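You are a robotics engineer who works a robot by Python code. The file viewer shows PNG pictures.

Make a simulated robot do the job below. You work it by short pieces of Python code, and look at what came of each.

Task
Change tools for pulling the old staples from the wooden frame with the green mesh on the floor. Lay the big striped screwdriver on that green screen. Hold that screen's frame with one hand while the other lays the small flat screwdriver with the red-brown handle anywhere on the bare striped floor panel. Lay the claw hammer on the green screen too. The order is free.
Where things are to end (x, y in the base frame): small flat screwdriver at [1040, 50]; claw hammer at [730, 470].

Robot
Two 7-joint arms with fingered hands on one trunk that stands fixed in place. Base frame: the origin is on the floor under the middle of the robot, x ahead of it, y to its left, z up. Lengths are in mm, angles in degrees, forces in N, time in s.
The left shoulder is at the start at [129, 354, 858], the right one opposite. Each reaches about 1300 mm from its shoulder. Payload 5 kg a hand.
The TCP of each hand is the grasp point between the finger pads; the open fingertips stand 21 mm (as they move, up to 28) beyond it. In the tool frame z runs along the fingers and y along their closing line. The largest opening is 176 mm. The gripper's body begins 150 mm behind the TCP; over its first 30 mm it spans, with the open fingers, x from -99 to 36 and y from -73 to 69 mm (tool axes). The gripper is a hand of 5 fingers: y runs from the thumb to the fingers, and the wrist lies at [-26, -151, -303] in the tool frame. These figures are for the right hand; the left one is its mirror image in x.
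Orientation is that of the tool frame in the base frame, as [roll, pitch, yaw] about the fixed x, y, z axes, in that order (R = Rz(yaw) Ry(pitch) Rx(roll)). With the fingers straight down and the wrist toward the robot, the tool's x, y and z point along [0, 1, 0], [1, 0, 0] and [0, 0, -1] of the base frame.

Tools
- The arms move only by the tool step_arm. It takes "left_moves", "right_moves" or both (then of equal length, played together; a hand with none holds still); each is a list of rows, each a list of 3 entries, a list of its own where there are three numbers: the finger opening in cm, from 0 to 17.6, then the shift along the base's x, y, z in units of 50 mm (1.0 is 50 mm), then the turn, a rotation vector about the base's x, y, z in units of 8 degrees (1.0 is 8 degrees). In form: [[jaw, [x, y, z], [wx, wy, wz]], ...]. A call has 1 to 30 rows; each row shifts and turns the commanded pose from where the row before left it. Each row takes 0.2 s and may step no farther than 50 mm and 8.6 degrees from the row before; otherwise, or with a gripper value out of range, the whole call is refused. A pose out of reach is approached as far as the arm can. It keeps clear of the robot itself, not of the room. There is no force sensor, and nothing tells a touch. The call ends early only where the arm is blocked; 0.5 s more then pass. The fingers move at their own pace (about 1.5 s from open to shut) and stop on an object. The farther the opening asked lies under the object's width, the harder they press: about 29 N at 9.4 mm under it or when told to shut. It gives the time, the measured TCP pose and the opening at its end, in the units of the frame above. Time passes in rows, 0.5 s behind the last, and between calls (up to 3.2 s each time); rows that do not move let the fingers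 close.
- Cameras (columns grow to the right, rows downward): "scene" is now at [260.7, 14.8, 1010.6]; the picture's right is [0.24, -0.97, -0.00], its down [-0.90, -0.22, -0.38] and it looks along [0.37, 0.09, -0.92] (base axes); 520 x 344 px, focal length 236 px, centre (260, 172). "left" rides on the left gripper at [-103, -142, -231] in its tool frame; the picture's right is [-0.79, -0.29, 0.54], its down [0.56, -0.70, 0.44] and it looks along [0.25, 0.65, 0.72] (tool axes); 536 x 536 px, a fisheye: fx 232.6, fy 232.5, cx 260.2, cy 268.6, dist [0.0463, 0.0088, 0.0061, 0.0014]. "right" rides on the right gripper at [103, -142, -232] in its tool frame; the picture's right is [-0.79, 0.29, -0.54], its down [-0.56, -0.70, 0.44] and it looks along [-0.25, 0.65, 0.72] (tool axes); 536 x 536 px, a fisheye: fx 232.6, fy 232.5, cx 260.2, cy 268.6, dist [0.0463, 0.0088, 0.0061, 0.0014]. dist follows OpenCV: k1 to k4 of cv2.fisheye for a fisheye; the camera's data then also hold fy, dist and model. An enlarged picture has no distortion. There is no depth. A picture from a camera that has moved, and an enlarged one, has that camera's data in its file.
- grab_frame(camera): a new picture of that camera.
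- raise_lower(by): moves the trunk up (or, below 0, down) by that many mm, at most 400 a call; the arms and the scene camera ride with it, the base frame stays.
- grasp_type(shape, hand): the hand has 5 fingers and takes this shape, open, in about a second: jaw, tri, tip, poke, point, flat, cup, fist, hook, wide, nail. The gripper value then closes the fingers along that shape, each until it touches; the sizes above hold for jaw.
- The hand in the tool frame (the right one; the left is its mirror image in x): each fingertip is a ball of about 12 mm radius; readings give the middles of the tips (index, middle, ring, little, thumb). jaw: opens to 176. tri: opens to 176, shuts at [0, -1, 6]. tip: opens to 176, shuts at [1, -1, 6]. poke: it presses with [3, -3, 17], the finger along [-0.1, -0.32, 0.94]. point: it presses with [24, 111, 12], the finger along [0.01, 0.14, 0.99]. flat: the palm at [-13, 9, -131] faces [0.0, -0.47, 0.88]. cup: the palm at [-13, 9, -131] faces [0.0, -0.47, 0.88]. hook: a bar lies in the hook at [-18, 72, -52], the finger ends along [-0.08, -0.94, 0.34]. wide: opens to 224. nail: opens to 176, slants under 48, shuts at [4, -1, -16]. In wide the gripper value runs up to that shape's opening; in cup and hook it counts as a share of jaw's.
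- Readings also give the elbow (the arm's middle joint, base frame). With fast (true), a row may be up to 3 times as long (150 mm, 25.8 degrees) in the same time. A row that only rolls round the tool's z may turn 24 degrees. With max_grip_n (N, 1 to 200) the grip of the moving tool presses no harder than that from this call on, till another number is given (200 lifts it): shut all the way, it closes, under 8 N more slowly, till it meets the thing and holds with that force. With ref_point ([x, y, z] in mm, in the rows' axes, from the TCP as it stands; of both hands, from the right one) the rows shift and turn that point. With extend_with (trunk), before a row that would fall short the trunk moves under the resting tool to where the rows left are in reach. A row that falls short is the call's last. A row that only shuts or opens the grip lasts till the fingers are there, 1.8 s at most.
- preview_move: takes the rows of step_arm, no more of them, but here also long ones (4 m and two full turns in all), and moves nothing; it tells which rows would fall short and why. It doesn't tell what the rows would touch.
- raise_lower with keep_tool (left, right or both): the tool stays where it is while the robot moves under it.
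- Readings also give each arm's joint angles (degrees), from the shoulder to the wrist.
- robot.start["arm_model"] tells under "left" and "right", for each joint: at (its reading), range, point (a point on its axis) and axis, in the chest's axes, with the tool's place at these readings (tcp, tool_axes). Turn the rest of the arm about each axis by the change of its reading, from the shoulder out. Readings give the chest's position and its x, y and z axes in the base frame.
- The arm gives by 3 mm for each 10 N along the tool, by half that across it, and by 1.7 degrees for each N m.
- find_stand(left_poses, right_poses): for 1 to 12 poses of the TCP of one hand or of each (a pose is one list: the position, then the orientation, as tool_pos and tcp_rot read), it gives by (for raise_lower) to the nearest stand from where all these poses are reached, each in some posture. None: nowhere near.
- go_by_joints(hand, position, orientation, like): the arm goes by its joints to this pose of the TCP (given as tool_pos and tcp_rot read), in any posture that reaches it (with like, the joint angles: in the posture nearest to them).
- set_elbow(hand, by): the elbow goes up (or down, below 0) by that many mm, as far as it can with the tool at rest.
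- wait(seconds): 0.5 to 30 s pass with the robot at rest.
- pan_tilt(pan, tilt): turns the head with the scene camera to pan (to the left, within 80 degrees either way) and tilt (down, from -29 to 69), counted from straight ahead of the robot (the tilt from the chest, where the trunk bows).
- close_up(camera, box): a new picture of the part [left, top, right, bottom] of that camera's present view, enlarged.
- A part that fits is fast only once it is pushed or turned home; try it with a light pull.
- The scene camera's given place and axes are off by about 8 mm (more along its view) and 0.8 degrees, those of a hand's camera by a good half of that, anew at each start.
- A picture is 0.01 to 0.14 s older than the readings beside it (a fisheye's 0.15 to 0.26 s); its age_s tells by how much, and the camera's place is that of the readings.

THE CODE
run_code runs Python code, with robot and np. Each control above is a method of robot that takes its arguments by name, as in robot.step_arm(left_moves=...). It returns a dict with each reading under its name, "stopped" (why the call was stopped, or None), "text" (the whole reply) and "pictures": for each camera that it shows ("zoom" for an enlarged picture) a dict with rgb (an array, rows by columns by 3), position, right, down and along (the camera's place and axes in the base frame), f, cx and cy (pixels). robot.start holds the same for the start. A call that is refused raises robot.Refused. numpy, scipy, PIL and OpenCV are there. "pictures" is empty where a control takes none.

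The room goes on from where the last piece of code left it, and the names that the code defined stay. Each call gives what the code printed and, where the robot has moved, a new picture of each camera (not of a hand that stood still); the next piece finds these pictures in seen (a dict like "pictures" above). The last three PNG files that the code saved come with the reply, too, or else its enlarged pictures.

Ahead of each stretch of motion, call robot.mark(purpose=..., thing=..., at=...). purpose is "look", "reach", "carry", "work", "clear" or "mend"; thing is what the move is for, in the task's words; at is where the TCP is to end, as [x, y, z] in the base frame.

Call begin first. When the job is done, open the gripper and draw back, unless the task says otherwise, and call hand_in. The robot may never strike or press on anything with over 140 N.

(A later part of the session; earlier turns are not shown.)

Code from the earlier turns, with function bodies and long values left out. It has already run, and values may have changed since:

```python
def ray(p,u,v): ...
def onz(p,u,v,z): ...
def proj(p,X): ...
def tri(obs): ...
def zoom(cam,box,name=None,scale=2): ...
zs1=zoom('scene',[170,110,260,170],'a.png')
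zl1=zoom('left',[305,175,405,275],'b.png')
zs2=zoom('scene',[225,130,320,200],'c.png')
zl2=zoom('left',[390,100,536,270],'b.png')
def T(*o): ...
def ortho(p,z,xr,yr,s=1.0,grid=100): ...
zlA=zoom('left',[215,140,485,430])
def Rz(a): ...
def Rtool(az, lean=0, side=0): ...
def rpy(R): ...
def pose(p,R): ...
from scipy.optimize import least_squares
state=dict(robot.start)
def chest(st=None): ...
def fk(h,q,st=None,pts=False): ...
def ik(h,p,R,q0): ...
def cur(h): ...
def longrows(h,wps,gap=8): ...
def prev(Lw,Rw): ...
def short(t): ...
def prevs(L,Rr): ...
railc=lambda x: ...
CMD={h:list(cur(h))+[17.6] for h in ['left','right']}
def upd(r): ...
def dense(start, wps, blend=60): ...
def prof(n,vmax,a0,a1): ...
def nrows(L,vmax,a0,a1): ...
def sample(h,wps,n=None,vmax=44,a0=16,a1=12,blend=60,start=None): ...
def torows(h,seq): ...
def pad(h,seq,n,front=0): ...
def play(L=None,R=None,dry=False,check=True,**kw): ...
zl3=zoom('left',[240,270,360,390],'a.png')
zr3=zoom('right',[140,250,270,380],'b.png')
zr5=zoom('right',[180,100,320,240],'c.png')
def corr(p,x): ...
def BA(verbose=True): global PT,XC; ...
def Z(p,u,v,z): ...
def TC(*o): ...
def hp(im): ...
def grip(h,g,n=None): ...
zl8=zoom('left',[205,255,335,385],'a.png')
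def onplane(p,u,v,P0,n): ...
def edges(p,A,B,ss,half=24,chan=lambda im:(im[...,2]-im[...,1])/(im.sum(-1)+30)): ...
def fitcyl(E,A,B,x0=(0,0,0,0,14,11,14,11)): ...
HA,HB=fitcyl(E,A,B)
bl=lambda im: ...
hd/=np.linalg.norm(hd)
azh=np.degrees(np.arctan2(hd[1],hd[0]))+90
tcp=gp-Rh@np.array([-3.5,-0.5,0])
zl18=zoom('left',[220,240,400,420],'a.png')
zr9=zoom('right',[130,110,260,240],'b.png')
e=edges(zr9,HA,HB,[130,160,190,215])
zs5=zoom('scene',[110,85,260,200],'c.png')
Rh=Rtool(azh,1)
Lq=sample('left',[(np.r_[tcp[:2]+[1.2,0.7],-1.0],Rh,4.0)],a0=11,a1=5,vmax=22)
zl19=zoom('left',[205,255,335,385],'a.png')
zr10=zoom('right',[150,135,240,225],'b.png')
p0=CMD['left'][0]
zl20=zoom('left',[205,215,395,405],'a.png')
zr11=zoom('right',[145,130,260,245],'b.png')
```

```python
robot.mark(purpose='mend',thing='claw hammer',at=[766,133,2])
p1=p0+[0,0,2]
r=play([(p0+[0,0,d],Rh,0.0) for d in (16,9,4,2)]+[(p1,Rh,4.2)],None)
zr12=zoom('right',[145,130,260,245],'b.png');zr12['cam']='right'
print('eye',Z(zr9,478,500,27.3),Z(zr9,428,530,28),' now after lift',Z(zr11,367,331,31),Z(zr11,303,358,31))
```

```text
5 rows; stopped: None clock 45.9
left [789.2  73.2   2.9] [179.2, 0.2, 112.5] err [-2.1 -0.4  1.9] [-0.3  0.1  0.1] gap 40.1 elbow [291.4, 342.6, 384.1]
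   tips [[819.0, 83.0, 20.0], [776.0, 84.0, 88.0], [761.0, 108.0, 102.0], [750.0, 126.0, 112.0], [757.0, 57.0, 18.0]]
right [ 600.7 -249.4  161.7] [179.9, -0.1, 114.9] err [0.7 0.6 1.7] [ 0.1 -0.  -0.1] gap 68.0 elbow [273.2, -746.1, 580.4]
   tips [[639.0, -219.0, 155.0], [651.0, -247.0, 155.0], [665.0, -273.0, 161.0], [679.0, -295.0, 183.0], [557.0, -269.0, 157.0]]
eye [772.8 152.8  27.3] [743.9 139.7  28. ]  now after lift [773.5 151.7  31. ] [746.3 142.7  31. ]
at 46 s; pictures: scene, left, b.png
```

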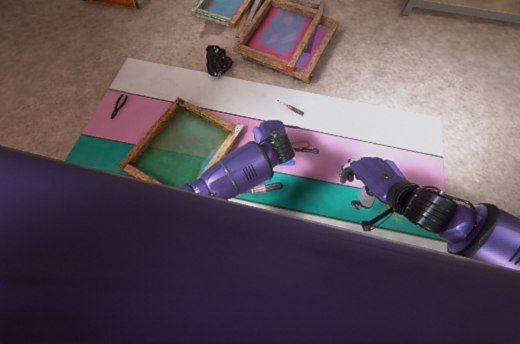

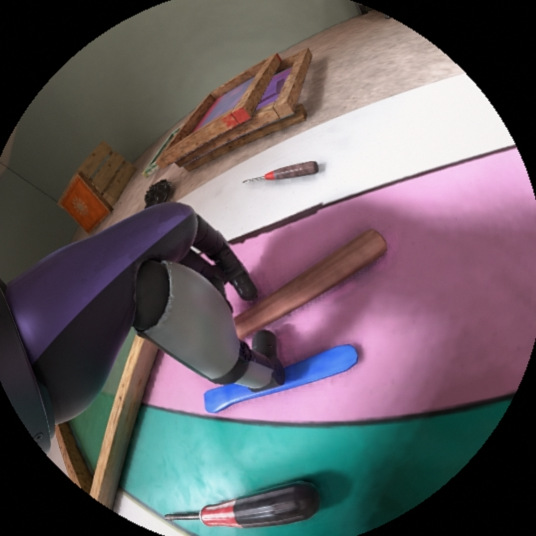

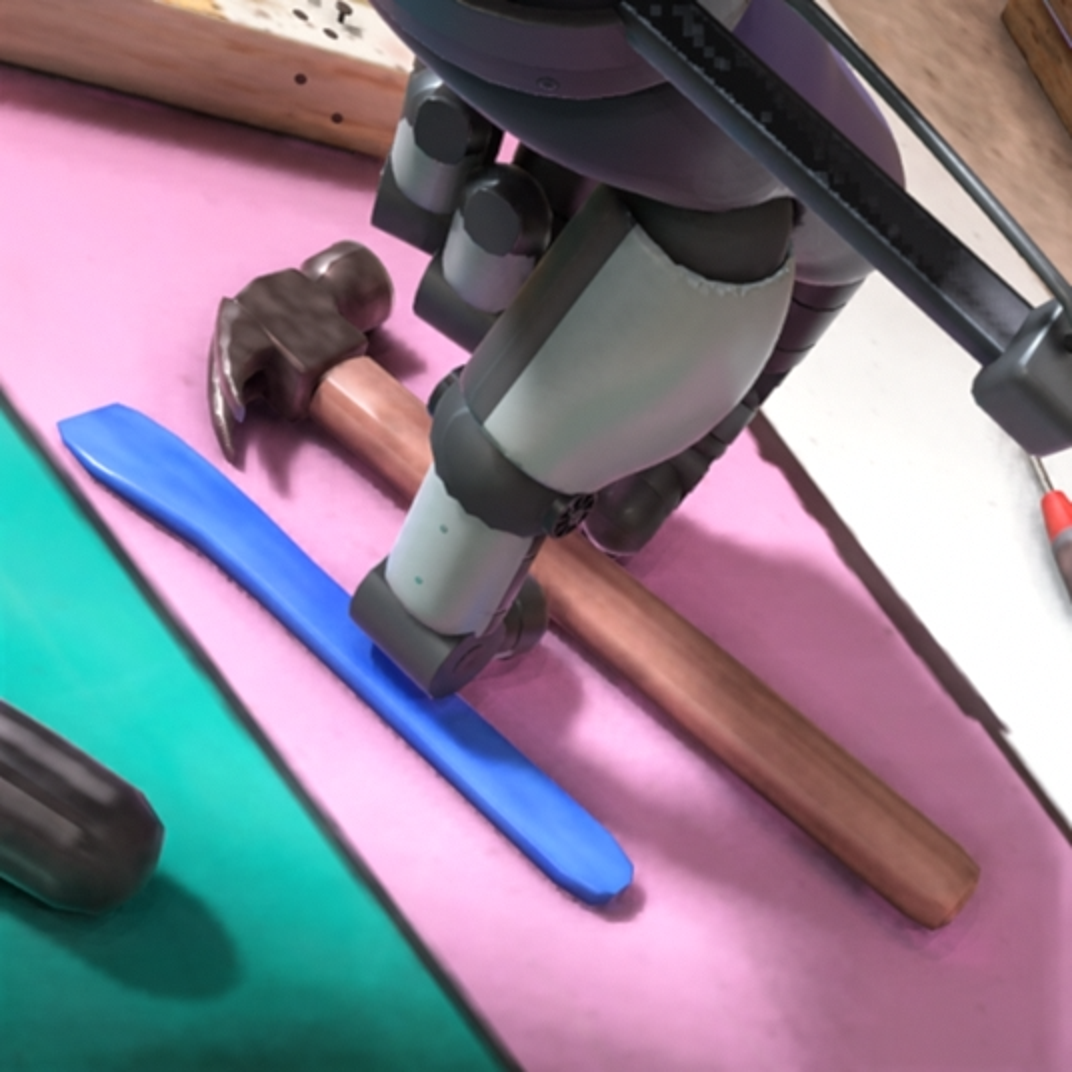

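```python
print(Z(zr12,367,345,27.3),Z(zr12,303,372,28),Z(zr12,238,420,26))
nrm=np.array([-hd[1],hd[0],0])
p1=CMD['left'][0].copy();p2=p1-hd*65+nrm*0.5;p2[2]=-1
Lq=sample('left',[(p1-hd*12+[0,0,7],Rh,4.2),(p2+hd*8+[0,0,9],Rh,4.2),(p2,Rh,4.2)],a0=9,a1=5,vmax=22,blend=8)
r=play(Lq,None)
zr13=zoom('right',[150,125,230,205],'b.png');zr13['cam']='right'
zl21=zoom('left',[185,255,335,405],'a.png');zl21['cam']='left'
```

```text
[773.6 150.1  27.3] [745.8 140.6  28. ] [717.5 127.1  26. ]
7 rows; stopped: None clock 47.5
left [767.3 133.2   1.6] [178.8, 0.3, 112.4] err [ 0.3 -0.7  2.6] [-0.2 -0.3 -0. ] gap 39.7 elbow [257.2, 389.8, 374.6]
   tips [[799.0, 142.0, 18.0], [753.0, 145.0, 84.0], [738.0, 169.0, 98.0], [728.0, 186.0, 109.0], [736.0, 117.0, 17.0]]
right [ 600.6 -249.4  161.8] [179.9, -0.1, 114.9] err [0.6 0.6 1.8] [ 0.1 -0.  -0.1] gap 68.0 elbow [273.2, -746.1, 580.4]
   tips [[639.0, -219.0, 155.0], [651.0, -247.0, 155.0], [665.0, -273.0, 161.0], [679.0, -295.0, 183.0], [557.0, -269.0, 157.0]]
at 48 s; pictures: scene, left, b.png, a.png
```

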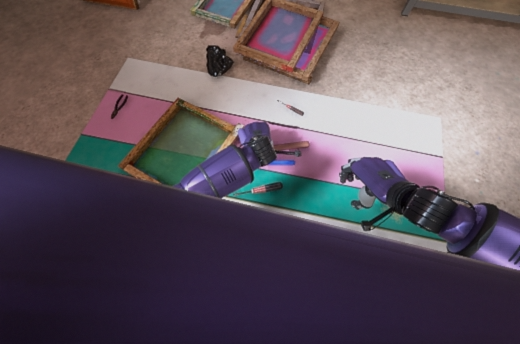

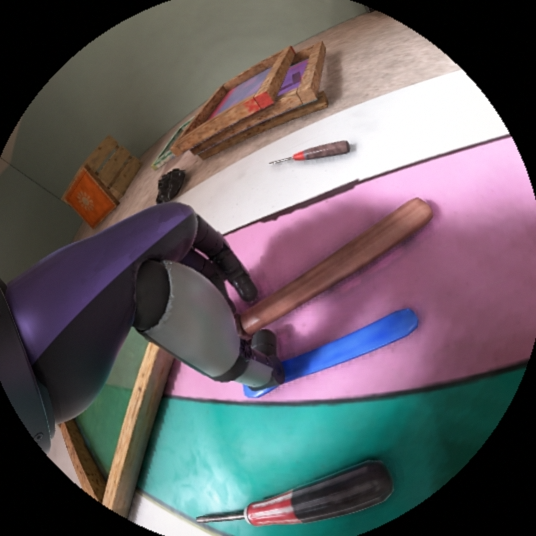

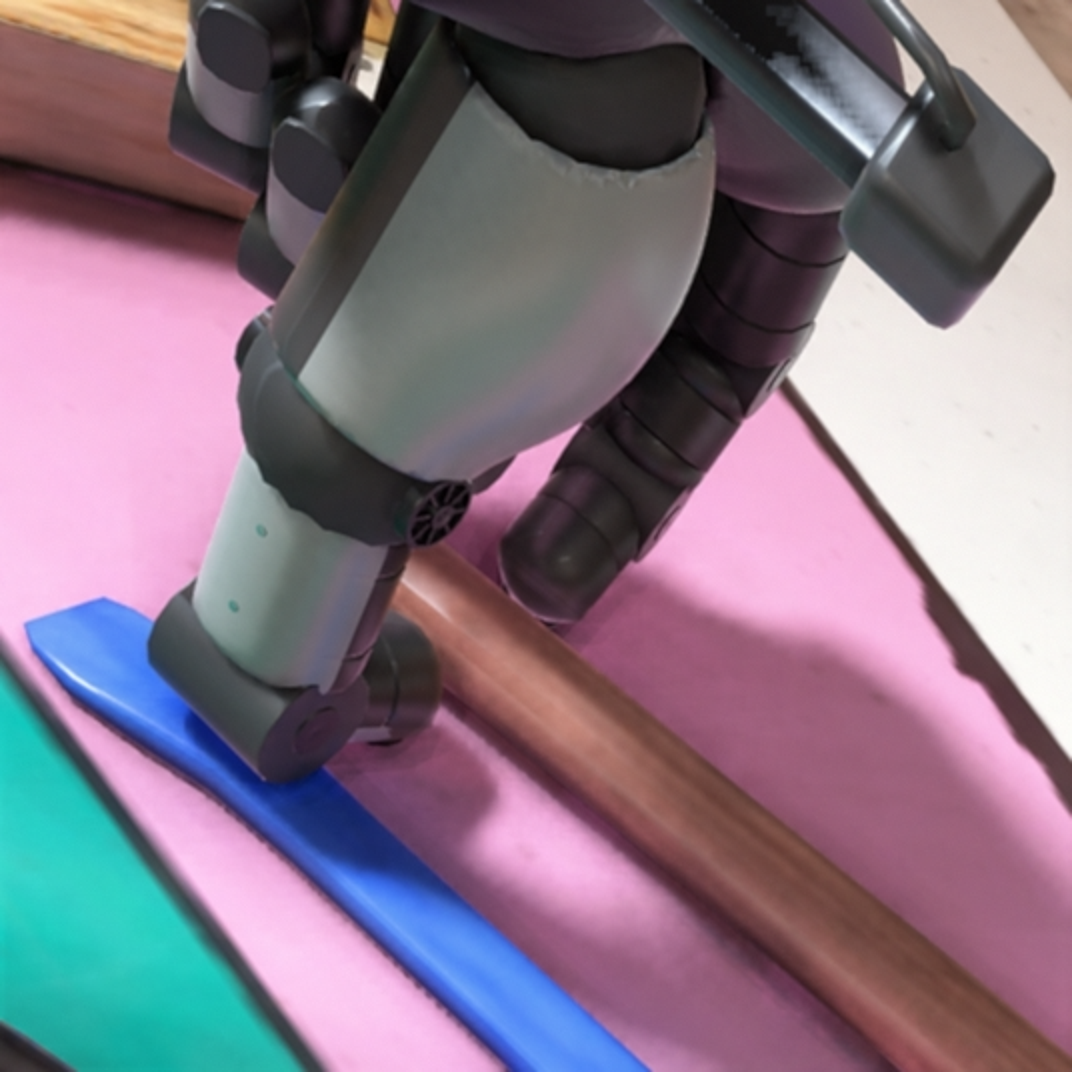

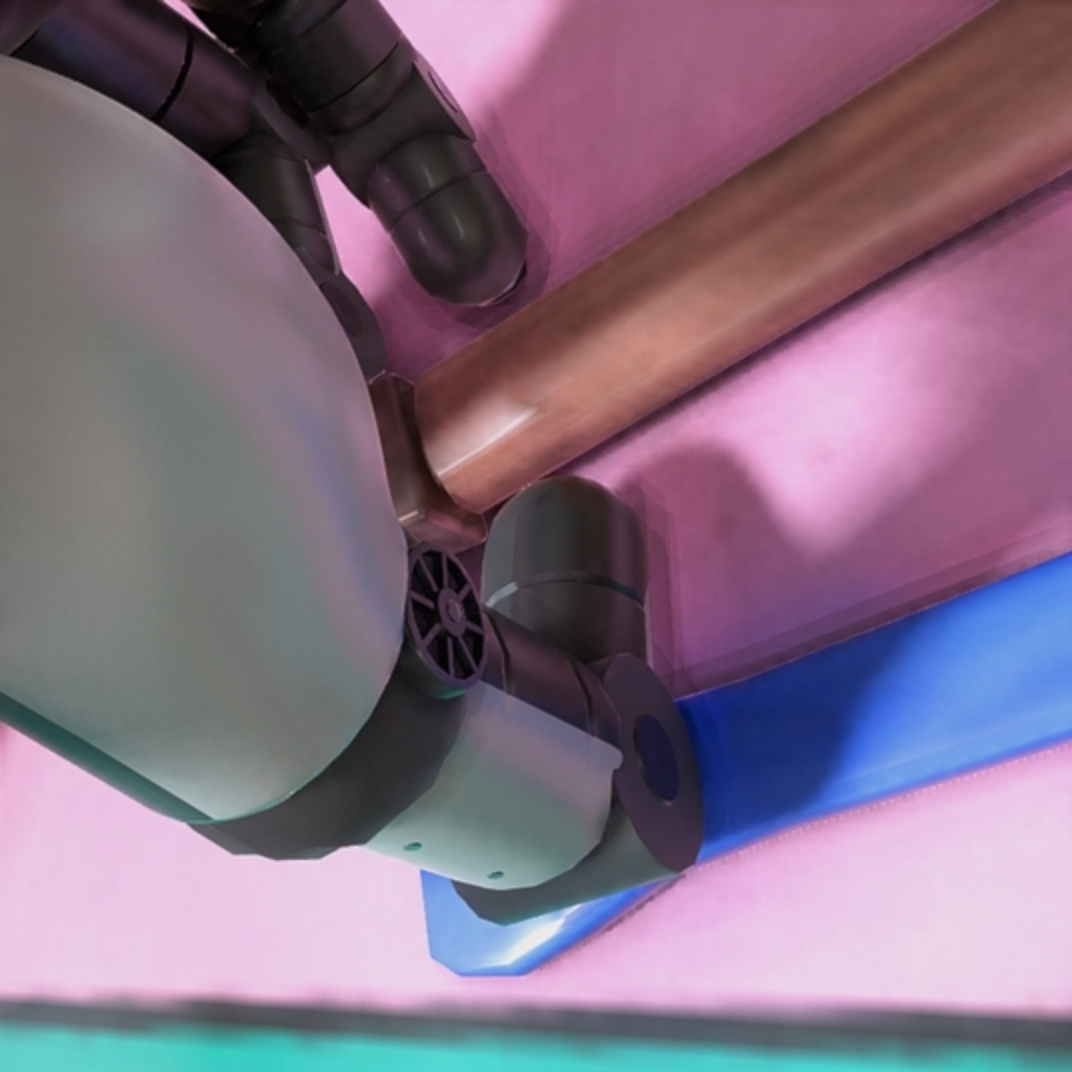

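```python
r=grip('left',0,28)
robot.mark(purpose='carry',thing='claw hammer',at=[700,545,4])
p0=CMD['left'][0]
r=play([(p0+[0,0,d],Rh,0.0) for d in (0,2,5,10,16,23,30)],None)
print(state['left_fingertips'])
zl22=zoom('left',[205,175,445,415],'a.png');zl22['cam']='left'
zr14=zoom('right',[145,120,260,235],'b.png');zr14['cam']='right'
```

```text
left stopped None [767.  133.5   2.8] [178.7, 0.0, 112.6] err [ 0.  -0.4  3.8] gap 33.4 [[-3.6, 29.0, -14.7], [16.5, -7.1, -82.9], [44.1, -11.7, -97.0], [63.6, -14.1, -108.0], [-2.3, -31.0, -16.7]]
7 rows; stopped: None clock 50.3
left [764.8 133.4  29.9] [178.9, 0.0, 112.5] err [-2.2 -0.5  0.9] [ 0.  -0.1  0.1] gap 18.4 elbow [260.3, 397.0, 375.7]
   tips [[784.0, 135.0, 45.0], [752.0, 144.0, 131.0], [738.0, 170.0, 144.0], [729.0, 189.0, 152.0], [742.0, 120.0, 46.0]]
right [ 600.7 -249.4  161.4] [-180.0, -0.1, 114.9] err [0.7 0.6 1.4] [ 0.1  0.  -0.1] gap 68.0 elbow [273.8, -742.4, 578.7]
   tips [[639.0, -219.0, 154.0], [651.0, -247.0, 155.0], [665.0, -273.0, 161.0], [679.0, -295.0, 182.0], [557.0, -269.0, 157.0]]
[[-5.4, 18.4, -15.2], [14.8, -5.6, -101.7], [44.1, -8.8, -113.9], [64.9, -9.6, -122.2], [-3.9, -25.8, -16.2]]
at 50 s; pictures: scene, left, a.png, b.png
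```

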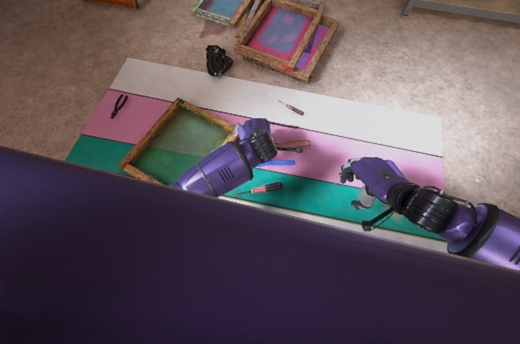

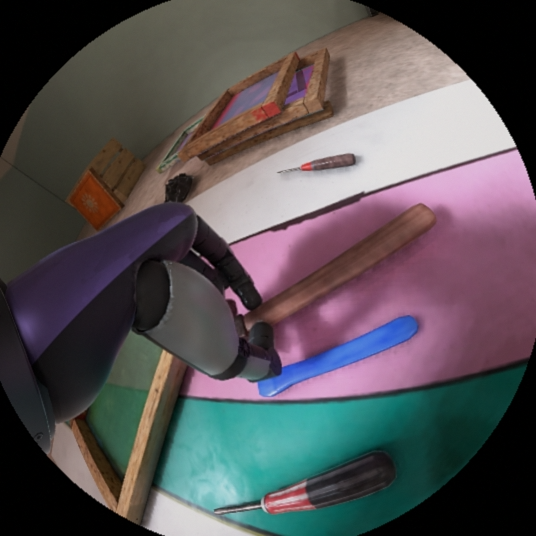

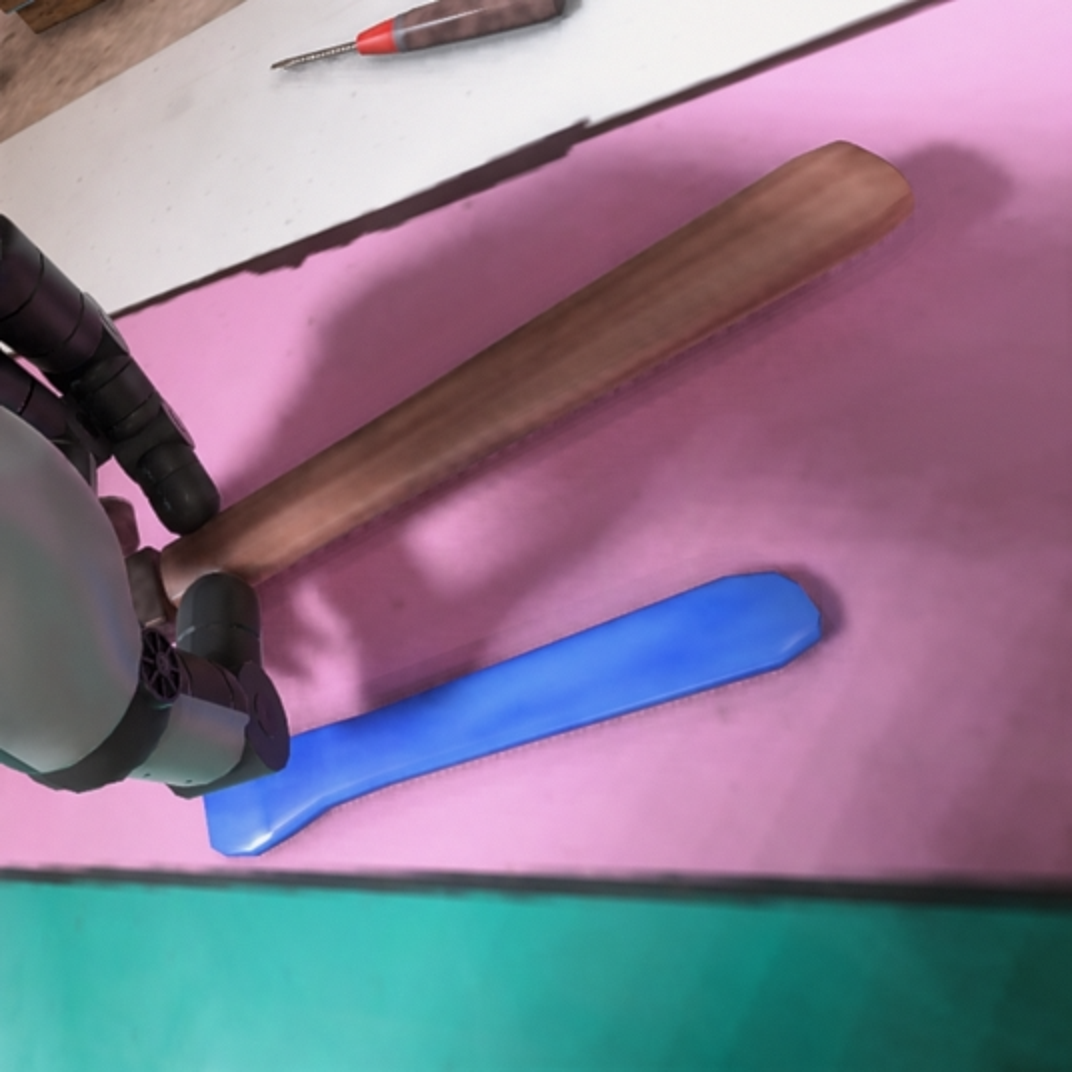

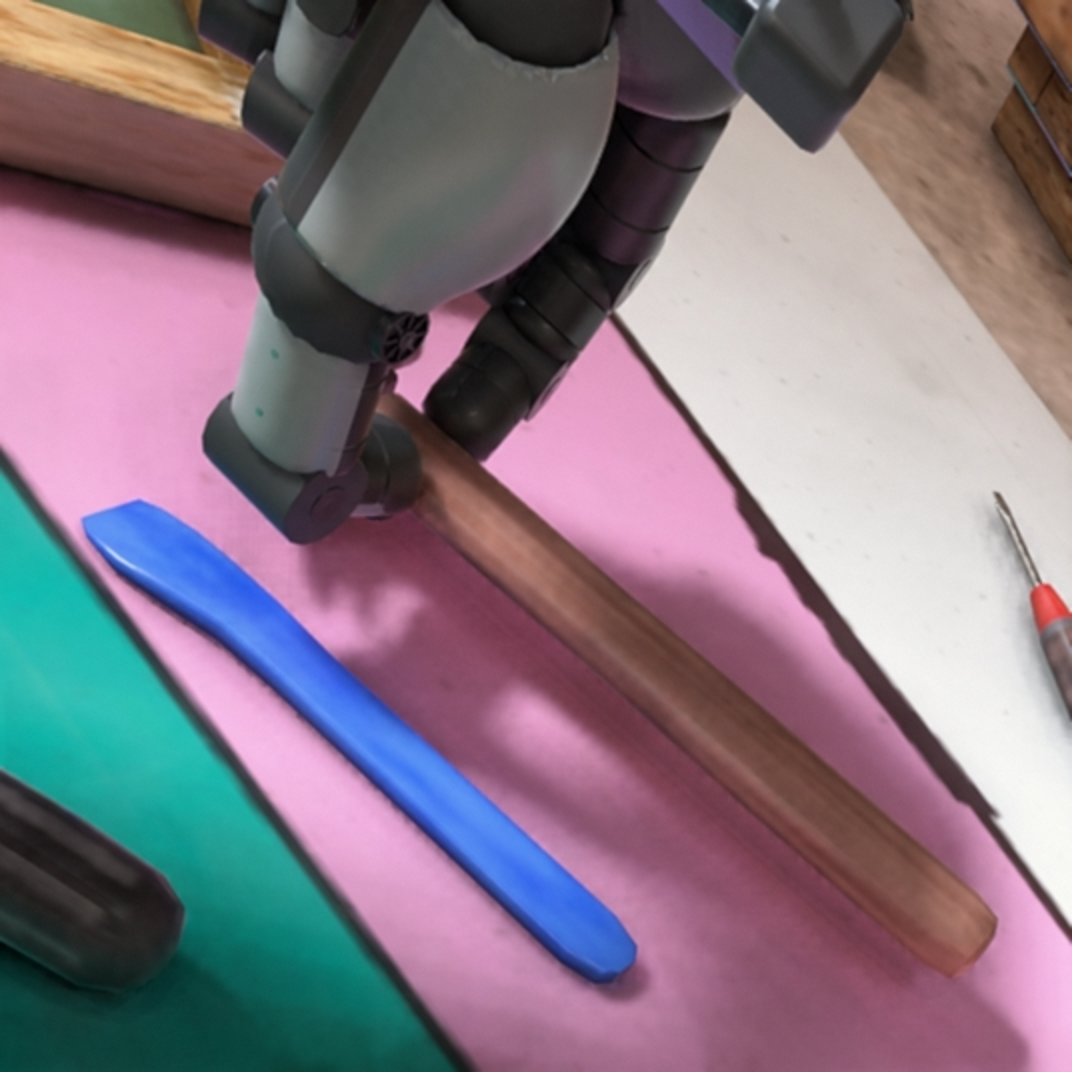

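```python
def fitaxis(pics,A,B,ss,half=26):
    for it in range(2):
        E=[]
        for p in pics: E+=edges(p,A,B,ss,half=half)
        d=(B-A);L=np.linalg.norm(d);d=d/L;h=np.cross([0,0,1],d);h/=np.linalg.norm(h);v=np.cross(d,h)
        rs=[ray(corr(p,XC),*uv)+(s,) for p,uv,s,t in E]
        def f(x):
            A1=A+h*x[0]+v*x[1];B1=B+h*x[2]+v*x[3];d1=(B1-A1)/np.linalg.norm(B1-A1);r=[]
            for o,dd,s in rs:
                n=np.cross(d1,dd);n/=np.linalg.norm(n);k=s/L
                r.append(abs(n@(o-A1))-np.hypot((13.5+2.5*k)*(n@h),10.45*(n@v)))
            return np.array(r)
        s=least_squares(f,np.zeros(4),loss='cauchy',f_scale=0.7);x=s.x
        A,B=A+h*x[0]+v*x[1],B+h*x[2]+v*x[3]
    print(A.round(1),B.round(1),np.median(abs(s.fun)).round(2));return A,B
print(TC((zl22,885,170),(zr14,970,940)),TC((zl22,235,550),(zr14,450,480)))
A2,B2=fitaxis([zl22,zr14],HA+[-2,0,22],HB+[-2,0,15],[40,60,80,100,130,160,190,210])
A1,B1=fitaxis([zl21,zr13],HA,HB,[40,60,80,100])
zl23=zoom('left',[205,265,305,365],'a.png');zl23['cam']='left'
zr15=zoom('right',[150,135,215,200],'b.png');zr15['cam']='right'
```

```text
(array([834.7, -81.2,  48.3]), [0.8, 0.8]) (array([763. , 111.3,  52.1]), [0.9, 0.9])
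[758.1 143.1  43.5] [837.4 -83.9  46.1] 0.35
[761.6 143.9  19.7] [850.8 -78.9  16.9] 0.26
at 50 s; pictures: a.png, b.png
```

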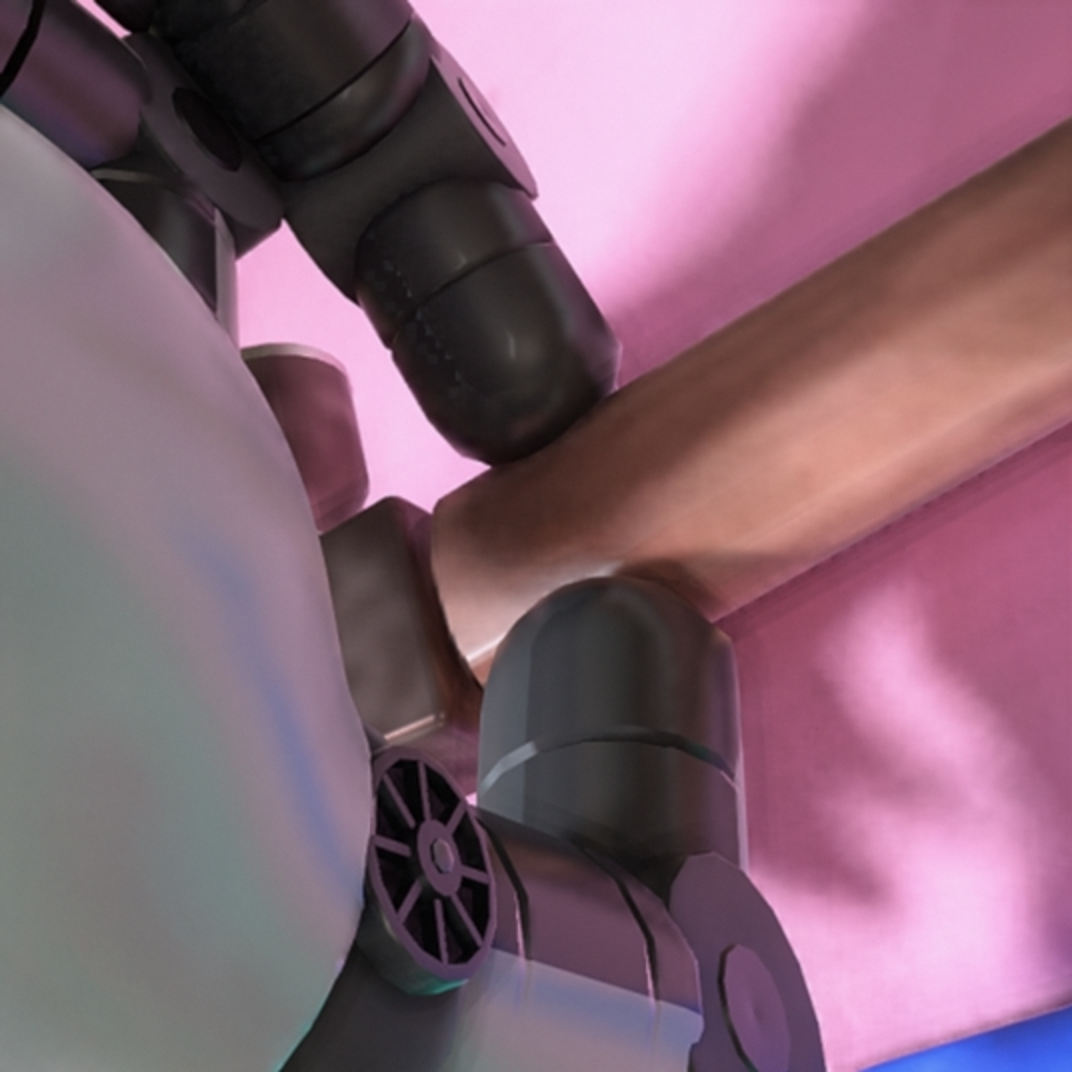

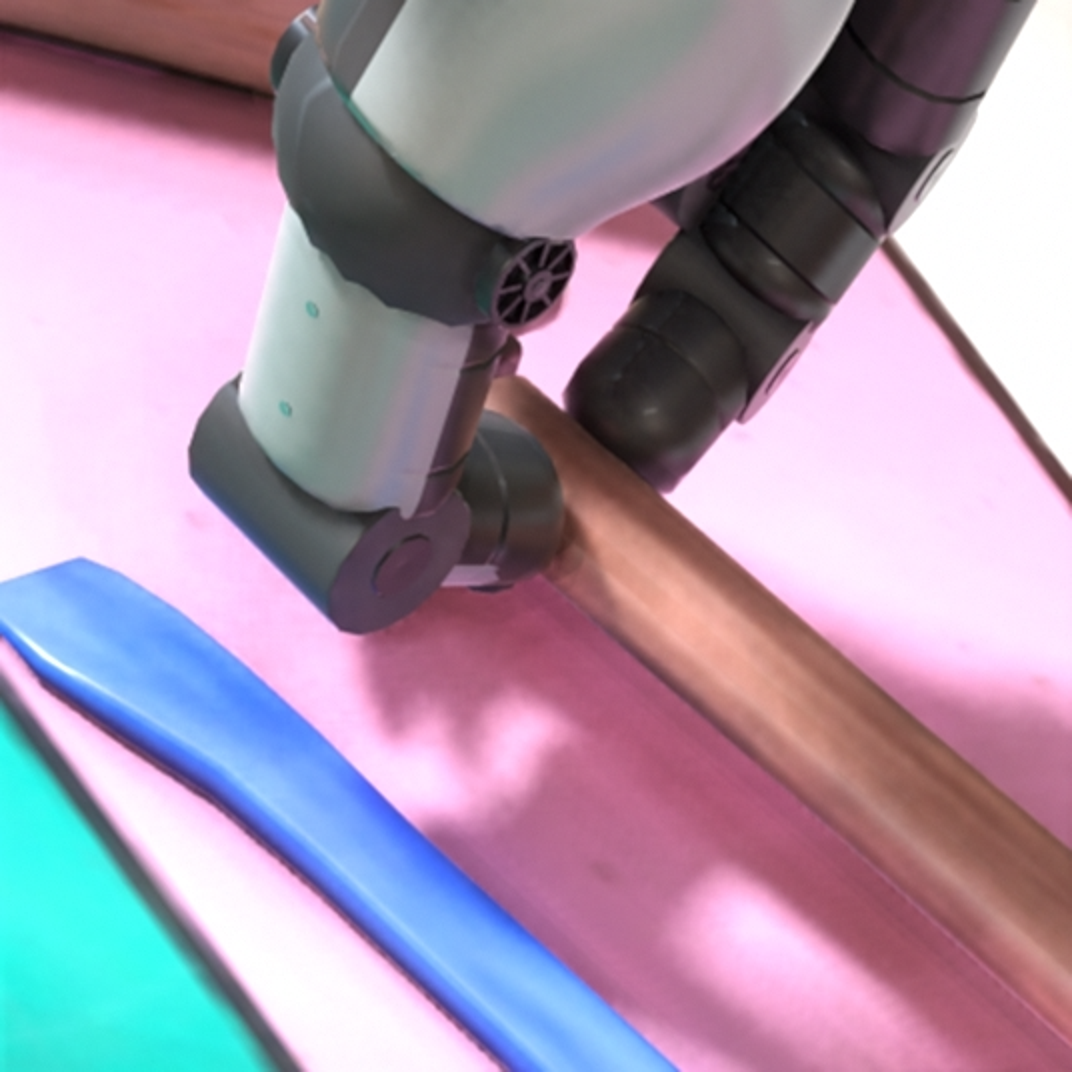

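```python
print('dot now',Z(zs5,840,242,41.3),'was',PT['dot'].round(1),' NL corner',Z(zs5,119,485,41),PT['cornerNL'].round(1))
print('far rail foot',Z(zl1,585,288,8),Z(zl1,0,555,8),Z(zs1,692,267,8),Z(zs5,497,140,8),Z(zs5,790,287,8))
print('right rail foot',Z(zl3,160,295,8),Z(zl3,970,3,8),Z(zl8,440,238,8),Z(zl8,990,3,8))
print('near rail inner top',Z(zr3,493,312,40),Z(zr3,690,2,40),Z(zr5,583,765,40),Z(zs5,183,472,40))
print('left rail foot',Z(zr5,553,826,8),Z(zs5,497,140,8),Z(zs5,210,478,8))
# big screwdriver from several stills
print('big',TC((zs2,134,639),(zl2,707,1029),(zlA,929,416),(zs5,810,659)),TC((zs2,316,600),(zl2,785,912),(zlA,1013,290),(zs5,918,634)))
zl24=zoom('left',[200,430,410,536],'a.png');zl24['cam']='left'
zr16=zoom('right',[60,150,160,250],'b.png');zr16['cam']='right'
```

```text
dot now [854.  269.1  41.3] was [855.9 268.2  41.3]  NL corner [522.3 737.9  41. ] [521.7 740.6  41.1]
far rail foot [818.1 292.2   8. ] [866.4 447.8   8. ] [821.3 306.2   8. ] [905.3 593.    8. ] [823.1 306.2   8. ]
right rail foot [778.7 303.1   8. ] [597.1 356.5   8. ] [737.2 317.3   8. ] [621.  350.2   8. ]
near rail inner top [457.1 400.3  40. ] [484.2 494.6  40. ] [543.6 701.5  40. ] [543.7 696.5  40. ]
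left rail foot [549.2 701.3   8. ] [905.3 593.    8. ] [553.2 696.3   8. ]
big (array([520.3, 202.2,  13.9]), [0.7, 0.2, 0.4, 0.6]) (array([555. , 128.3,  18.5]), [0.8, 0.4, 1.1, 0.9])
at 50 s; pictures: a.png, b.png
```

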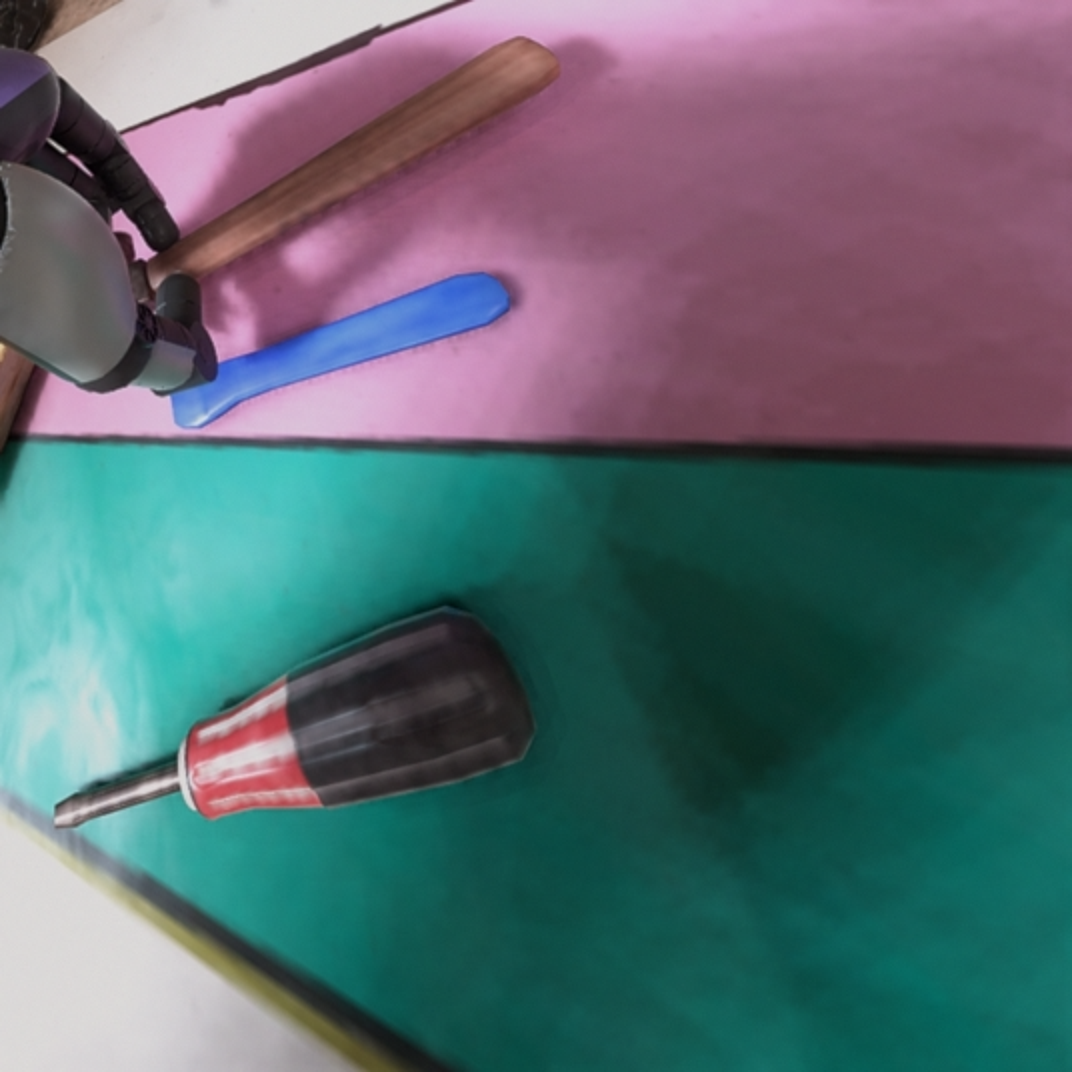

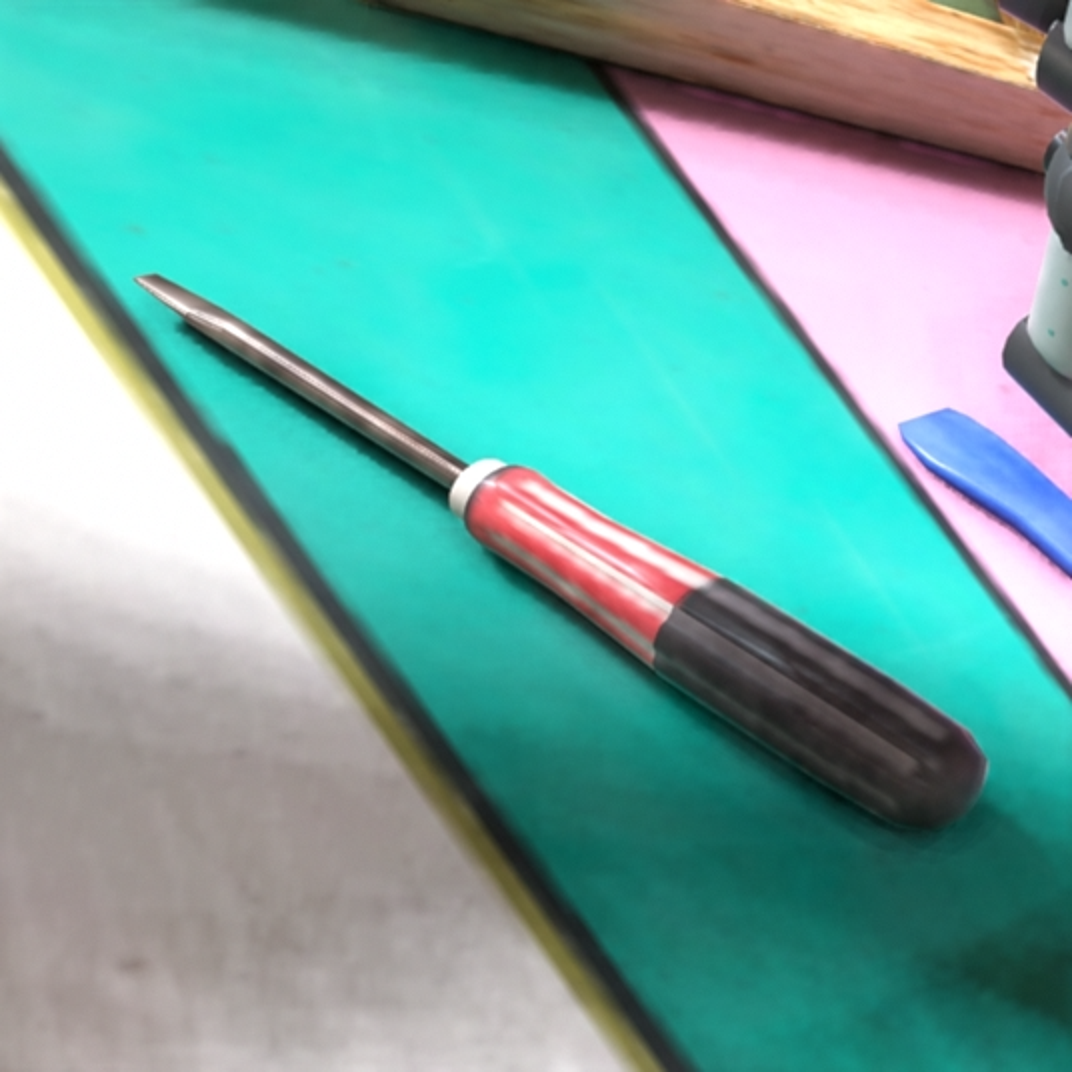

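```python
zl24['cam']='left';zr16['cam']='right'
tipB=np.array([520.3,202.2,13.9]);colB=np.array([555.,128.3,18.5])
teal=lambda im:(im[...,1]-im[...,0])/(im.sum(-1)+30)
dB=(colB-tipB)/np.linalg.norm(colB-tipB)
A=colB.copy();B=colB+dB*138
for ss in ([60,65,70],[80,90,100],[105,112,120]):
    E=[]
    for p in [zr16,zl24,zs2,zl2]: E+=edges(p,A,B,ss,half=26,chan=teal)
    rs=[ray(corr(p,XC),*uv) for p,uv,s,t in E];h=np.cross([0,0,1],dB);h/=np.linalg.norm(h);v=np.cross(dB,h);C=A+dB*np.mean(ss)
    f=lambda x:[abs(np.cross(dB,d)@(o-C-h*x[0]-v*x[1]))/np.linalg.norm(np.cross(dB,d))-x[2] for o,d in rs]
    s=least_squares(f,[0,0,17],loss='cauchy');print(ss,(C+h*s.x[0]+v*s.x[1]).round(1),s.x.round(1),np.median(abs(s.fun)).round(2))
print('butt',Z(zs2,623,540,26),Z(zl24,520,680,26))
FC=np.array([[457,400],[818,293],[905,593],[544,698.]])
def margin(P):
    P=np.atleast_2d(P)[:,:2];m=[]
    for i in range(4):
        a,b=FC[i],FC[(i+1)%4];t=(b-a)/np.linalg.norm(b-a);m.append(((P-a)@np.array([-t[1],t[0]])).min())
    return np.round(m,1)   # right, far, left, near
for off in (15,20,25):
  for ang in (-70,-67,-64,-61):
    d=np.array([np.cos(np.radians(ang)),np.sin(np.radians(ang))]);n=np.array([-d[1],d[0]])
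    e=np.array([730,470])+d*(138+off)
    print(off,ang,margin([e+n*15,e-n*15]))
```

```text
[60, 65, 70] [582.   69.2  21.1] [-0.6 -1.  16.7] 0.72
[80, 90, 100] [592.7  46.7  22.8] [-0.6 -0.8 17.1] 0.67
[105, 112, 120] [601.9  26.3  23. ] [-0.9 -1.8 17.6] 0.62
butt [6.127e+02 4.000e-01 2.600e+01] [610.4  -3.3  26. ]
15 -70 [ 12.8  31.4 281.6 320.9]
15 -67 [ 17.1  25.5 276.  327.7]
15 -64 [ 21.8  20.  270.2 334.3]
15 -61 [ 26.8  14.7 264.1 340.6]
20 -70 [  8.8  28.5 285.6 323.8]
20 -67 [ 13.3  22.4 279.9 330.9]
20 -64 [ 18.1  16.6 273.9 337.6]
20 -61 [ 23.3  11.2 267.6 344.1]
25 -70 [  4.8  25.5 289.6 326.8]
25 -67 [  9.4  19.2 283.8 334. ]
25 -64 [ 14.4  13.3 277.6 341. ]
25 -61 [ 19.8   7.6 271.2 347.7]
at 50 s; pictures: none, as the robot has not moved
```

```python
buttB=np.array([612.3,0.,24.]);dxy=(tipB-buttB)[:2];dxy/=np.linalg.norm(dxy);azb=np.degrees(np.arctan2(dxy[1],dxy[0]))-90;print(azb)
gb=np.r_[buttB[:2]+dxy*66,26]+np.r_[np.array([dxy[1],-dxy[0]])*0.5,0];print(gb)
Lpark=([640,690,200],Rtool(10))
ha=np.array([730,470]);hn=np.array([0.9026,0.4305])
for pp,az in [([632,420,28],50),([635,412,28],55),([640,405,28],62),([645,398,28],68),([625,412,28],48)]:
    pp=np.array(pp,float);R=Rtool(az);x=R[:2,0];y=R[:2,1];P=pp[:2]
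    b=P-66*x;t=P+156*x
    print(pp,az,'tip',margin(t)[3],'butt',margin([b+17*y,b-17*y])[0],'thumb',margin(P-55*y)[0],'to hammer',(-(b+17*y-ha)@hn-14).round(0),'ring',(-(P-48*x+50*y-ha)@hn-25).round(0))
    Rw=[(gb+[0,0,80],Rtool(azb)),(gb,Rtool(azb)),(gb+[0,0,70],Rtool(azb)),(pp+[0,0,65],R),(pp,R),(pp+[0,0,80],R),([650,-50,220],Rtool(30))]
    L=[([702,537,90],Rtool(28))]+[Lpark]*6
    print('   ',prevs(L,Rw)[:170])
```

```text
24.46530034962238
[585.42172931  60.28107966  26.        ]
[632. 420.  28.] 50 tip 19.6 butt 27.0 thumb 18.5 to hammer 53.0 ring 20.0
    right hand would fall short: row 5 (row 5: the arm would meet the robot's body; short by 38.0 mm and 0.0 degrees; another posture of the arm reaches the last pose; with e
[635. 412.  28.] 55 tip 19.8 butt 25.0 thumb 9.9 to hammer 49.0 ring 19.0
    right hand would fall short: row 5 (row 5: the arm would meet the robot's body; short by 11.0 mm and 0.0 degrees; another posture of the arm reaches the last pose; with e
[640. 405.  28.] 62 tip 21.5 butt 27.0 thumb 2.9 to hammer 42.0 ring 15.0
    every row is in reach
[645. 398.  28.] 68 tip 25.8 butt 28.3 thumb -3.2 to hammer 37.0 ring 13.0
    every row is in reach
[625. 412.  28.] 48 tip 17.4 butt 15.5 thumb 9.6 to hammer 65.0 ring 30.0
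    right hand would fall short: row 5 (row 5: the arm would meet the robot's body; short by 20.0 mm and 0.0 degrees; another posture of the arm reaches the last pose; with e
at 50 s; pictures: scene
```

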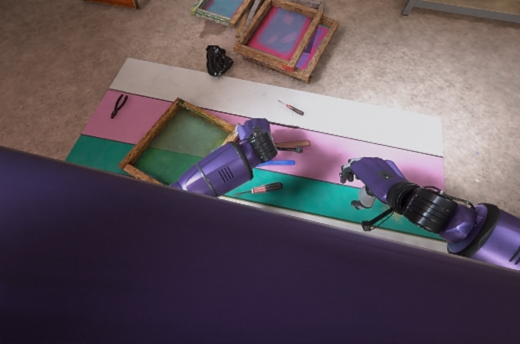

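```python
for pp,az,side in [([632,420,28],50,8),([632,420,28],50,12),([630,425,28],46,12),([636,416,28],55,8),([628,428,28],42,16)]:
    pp=np.array(pp,float);R=Rtool(az,0,side);Rb=Rtool(azb,0,side);x=Rtool(az)[:2,0];y=R[:2,1];P=pp[:2]
    b=P-66*x;t=P+156*x
    Rw=[(gb+[0,0,80],Rb),(gb,Rb),(gb+[0,0,70],Rb),(pp+[0,0,65],R),(pp,R),(pp+[0,0,80],R),([650,-50,220],Rtool(30))]
    L=[([702,537,90],Rtool(28))]+[Lpark]*6
    print(pp,az,side,'tip',margin(t)[3],'butt',margin([b+17*y,b-17*y])[0],'thumb',margin(P-55*y)[0],prevs(L,Rw)[:130])
Rs=(CMD['right'][0],CMD['right'][1])
for lean in (0,-4,-8):
    Rb=Rtool(azb,lean);g=np.r_[gb[:2]+dxy*14,8]
    L=[([702,537,90],Rtool(28)),([702,537,4],Rtool(28)),([702,537,90],Rtool(28)),(g+[0,0,80],Rb),(g,Rb),(g+[0,0,80],Rb),([580,490,90],Rtool(15,lean)),([580,490,8],Rtool(15,lean))]
    print('left',lean,prevs(L,[Rs]*8)[:200])
```

```text
[632. 420.  28.] 50 8 tip 19.6 butt 27.0 thumb 18.5 every row is in reach
[632. 420.  28.] 50 12 tip 19.6 butt 27.0 thumb 18.5 every row is in reach
[630. 425.  28.] 46 12 tip 21.0 butt 27.6 thumb 24.3 every row is in reach
[636. 416.  28.] 55 8 tip 19.6 butt 29.2 thumb 14.0 every row is in reach
[628. 428.  28.] 42 16 tip 23.6 butt 26.5 thumb 28.5 every row is in reach
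left 0 every row is in reach
left -4 every row is in reach
left -8 every row is in reach
at 50 s; pictures: scene
```

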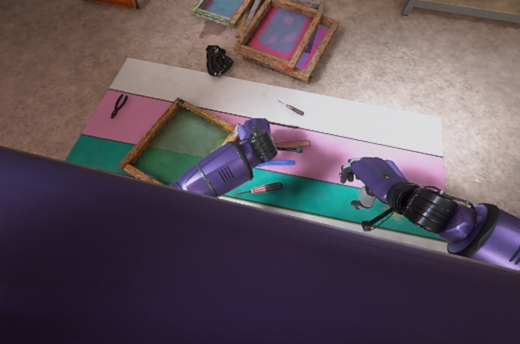

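```python
Rhp=Rtool(azh+6.2,1);hp_=np.array([703.5,537,0.])
robot.mark(purpose='carry',thing='claw hammer',at=[703.5,537,3])
Lq=sample('left',[([763,150,86],Rtool(azh+0.2,1),0),(hp_+[1,-8,84],Rhp,0),(hp_+[0,0,48],Rhp,0)],vmax=28,a0=6,a1=5,blend=[35,25])
print([s[0].round(0).tolist() for s in Lq])
r=play(Lq,None)
print(state['left_fingertips'])
zl25=zoom('left',[205,160,465,420],'a.png');zl25['cam']='left'
zs6=zoom('scene',[130,85,260,185],'b.png');zs6['cam']='scene'
```

```text
[[767.0, 135.0, 33.0], [766.0, 138.0, 42.0], [765.0, 142.0, 57.0], [763.0, 152.0, 76.0], [759.0, 177.0, 85.0], [755.0, 204.0, 86.0], [751.0, 230.0, 86.0], [746.0, 257.0, 85.0], [742.0, 284.0, 85.0], [738.0, 310.0, 85.0], [734.0, 337.0, 85.0], [730.0, 364.0, 85.0], [726.0, 391.0, 85.0], [722.0, 417.0, 85.0], [718.0, 444.0, 84.0], [713.0, 471.0, 84.0], [709.0, 497.0, 84.0], [706.0, 519.0, 82.0], [704.0, 532.0, 70.0], [704.0, 535.0, 58.0], [704.0, 536.0, 51.0], [704.0, 537.0, 48.0]]
22 rows; stopped: None clock 55.2
left [703.8 536.9  49.9] [179.0, -0.4, 118.5] err [ 0.3 -0.1  1.9] [ 0.4  0.2 -0.1] gap 17.8 elbow [132.0, 659.3, 461.6]
   tips [[722.0, 541.0, 65.0], [692.0, 547.0, 153.0], [674.0, 570.0, 164.0], [664.0, 588.0, 173.0], [683.0, 521.0, 66.0]]
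right [ 600.7 -249.4  161.5] [-180.0, -0.1, 114.9] err [0.7 0.6 1.5] [ 0.1  0.  -0.1] gap 68.0 elbow [273.8, -742.4, 578.7]
   tips [[639.0, -219.0, 155.0], [651.0, -247.0, 155.0], [665.0, -273.0, 161.0], [679.0, -295.0, 182.0], [557.0, -269.0, 157.0]]
[[-5.4, 18.4, -15.2], [15.1, -4.2, -103.0], [44.1, -8.1, -114.3], [64.5, -8.9, -122.6], [-3.9, -25.8, -16.2]]
at 55 s; pictures: scene, left, a.png, b.png
```

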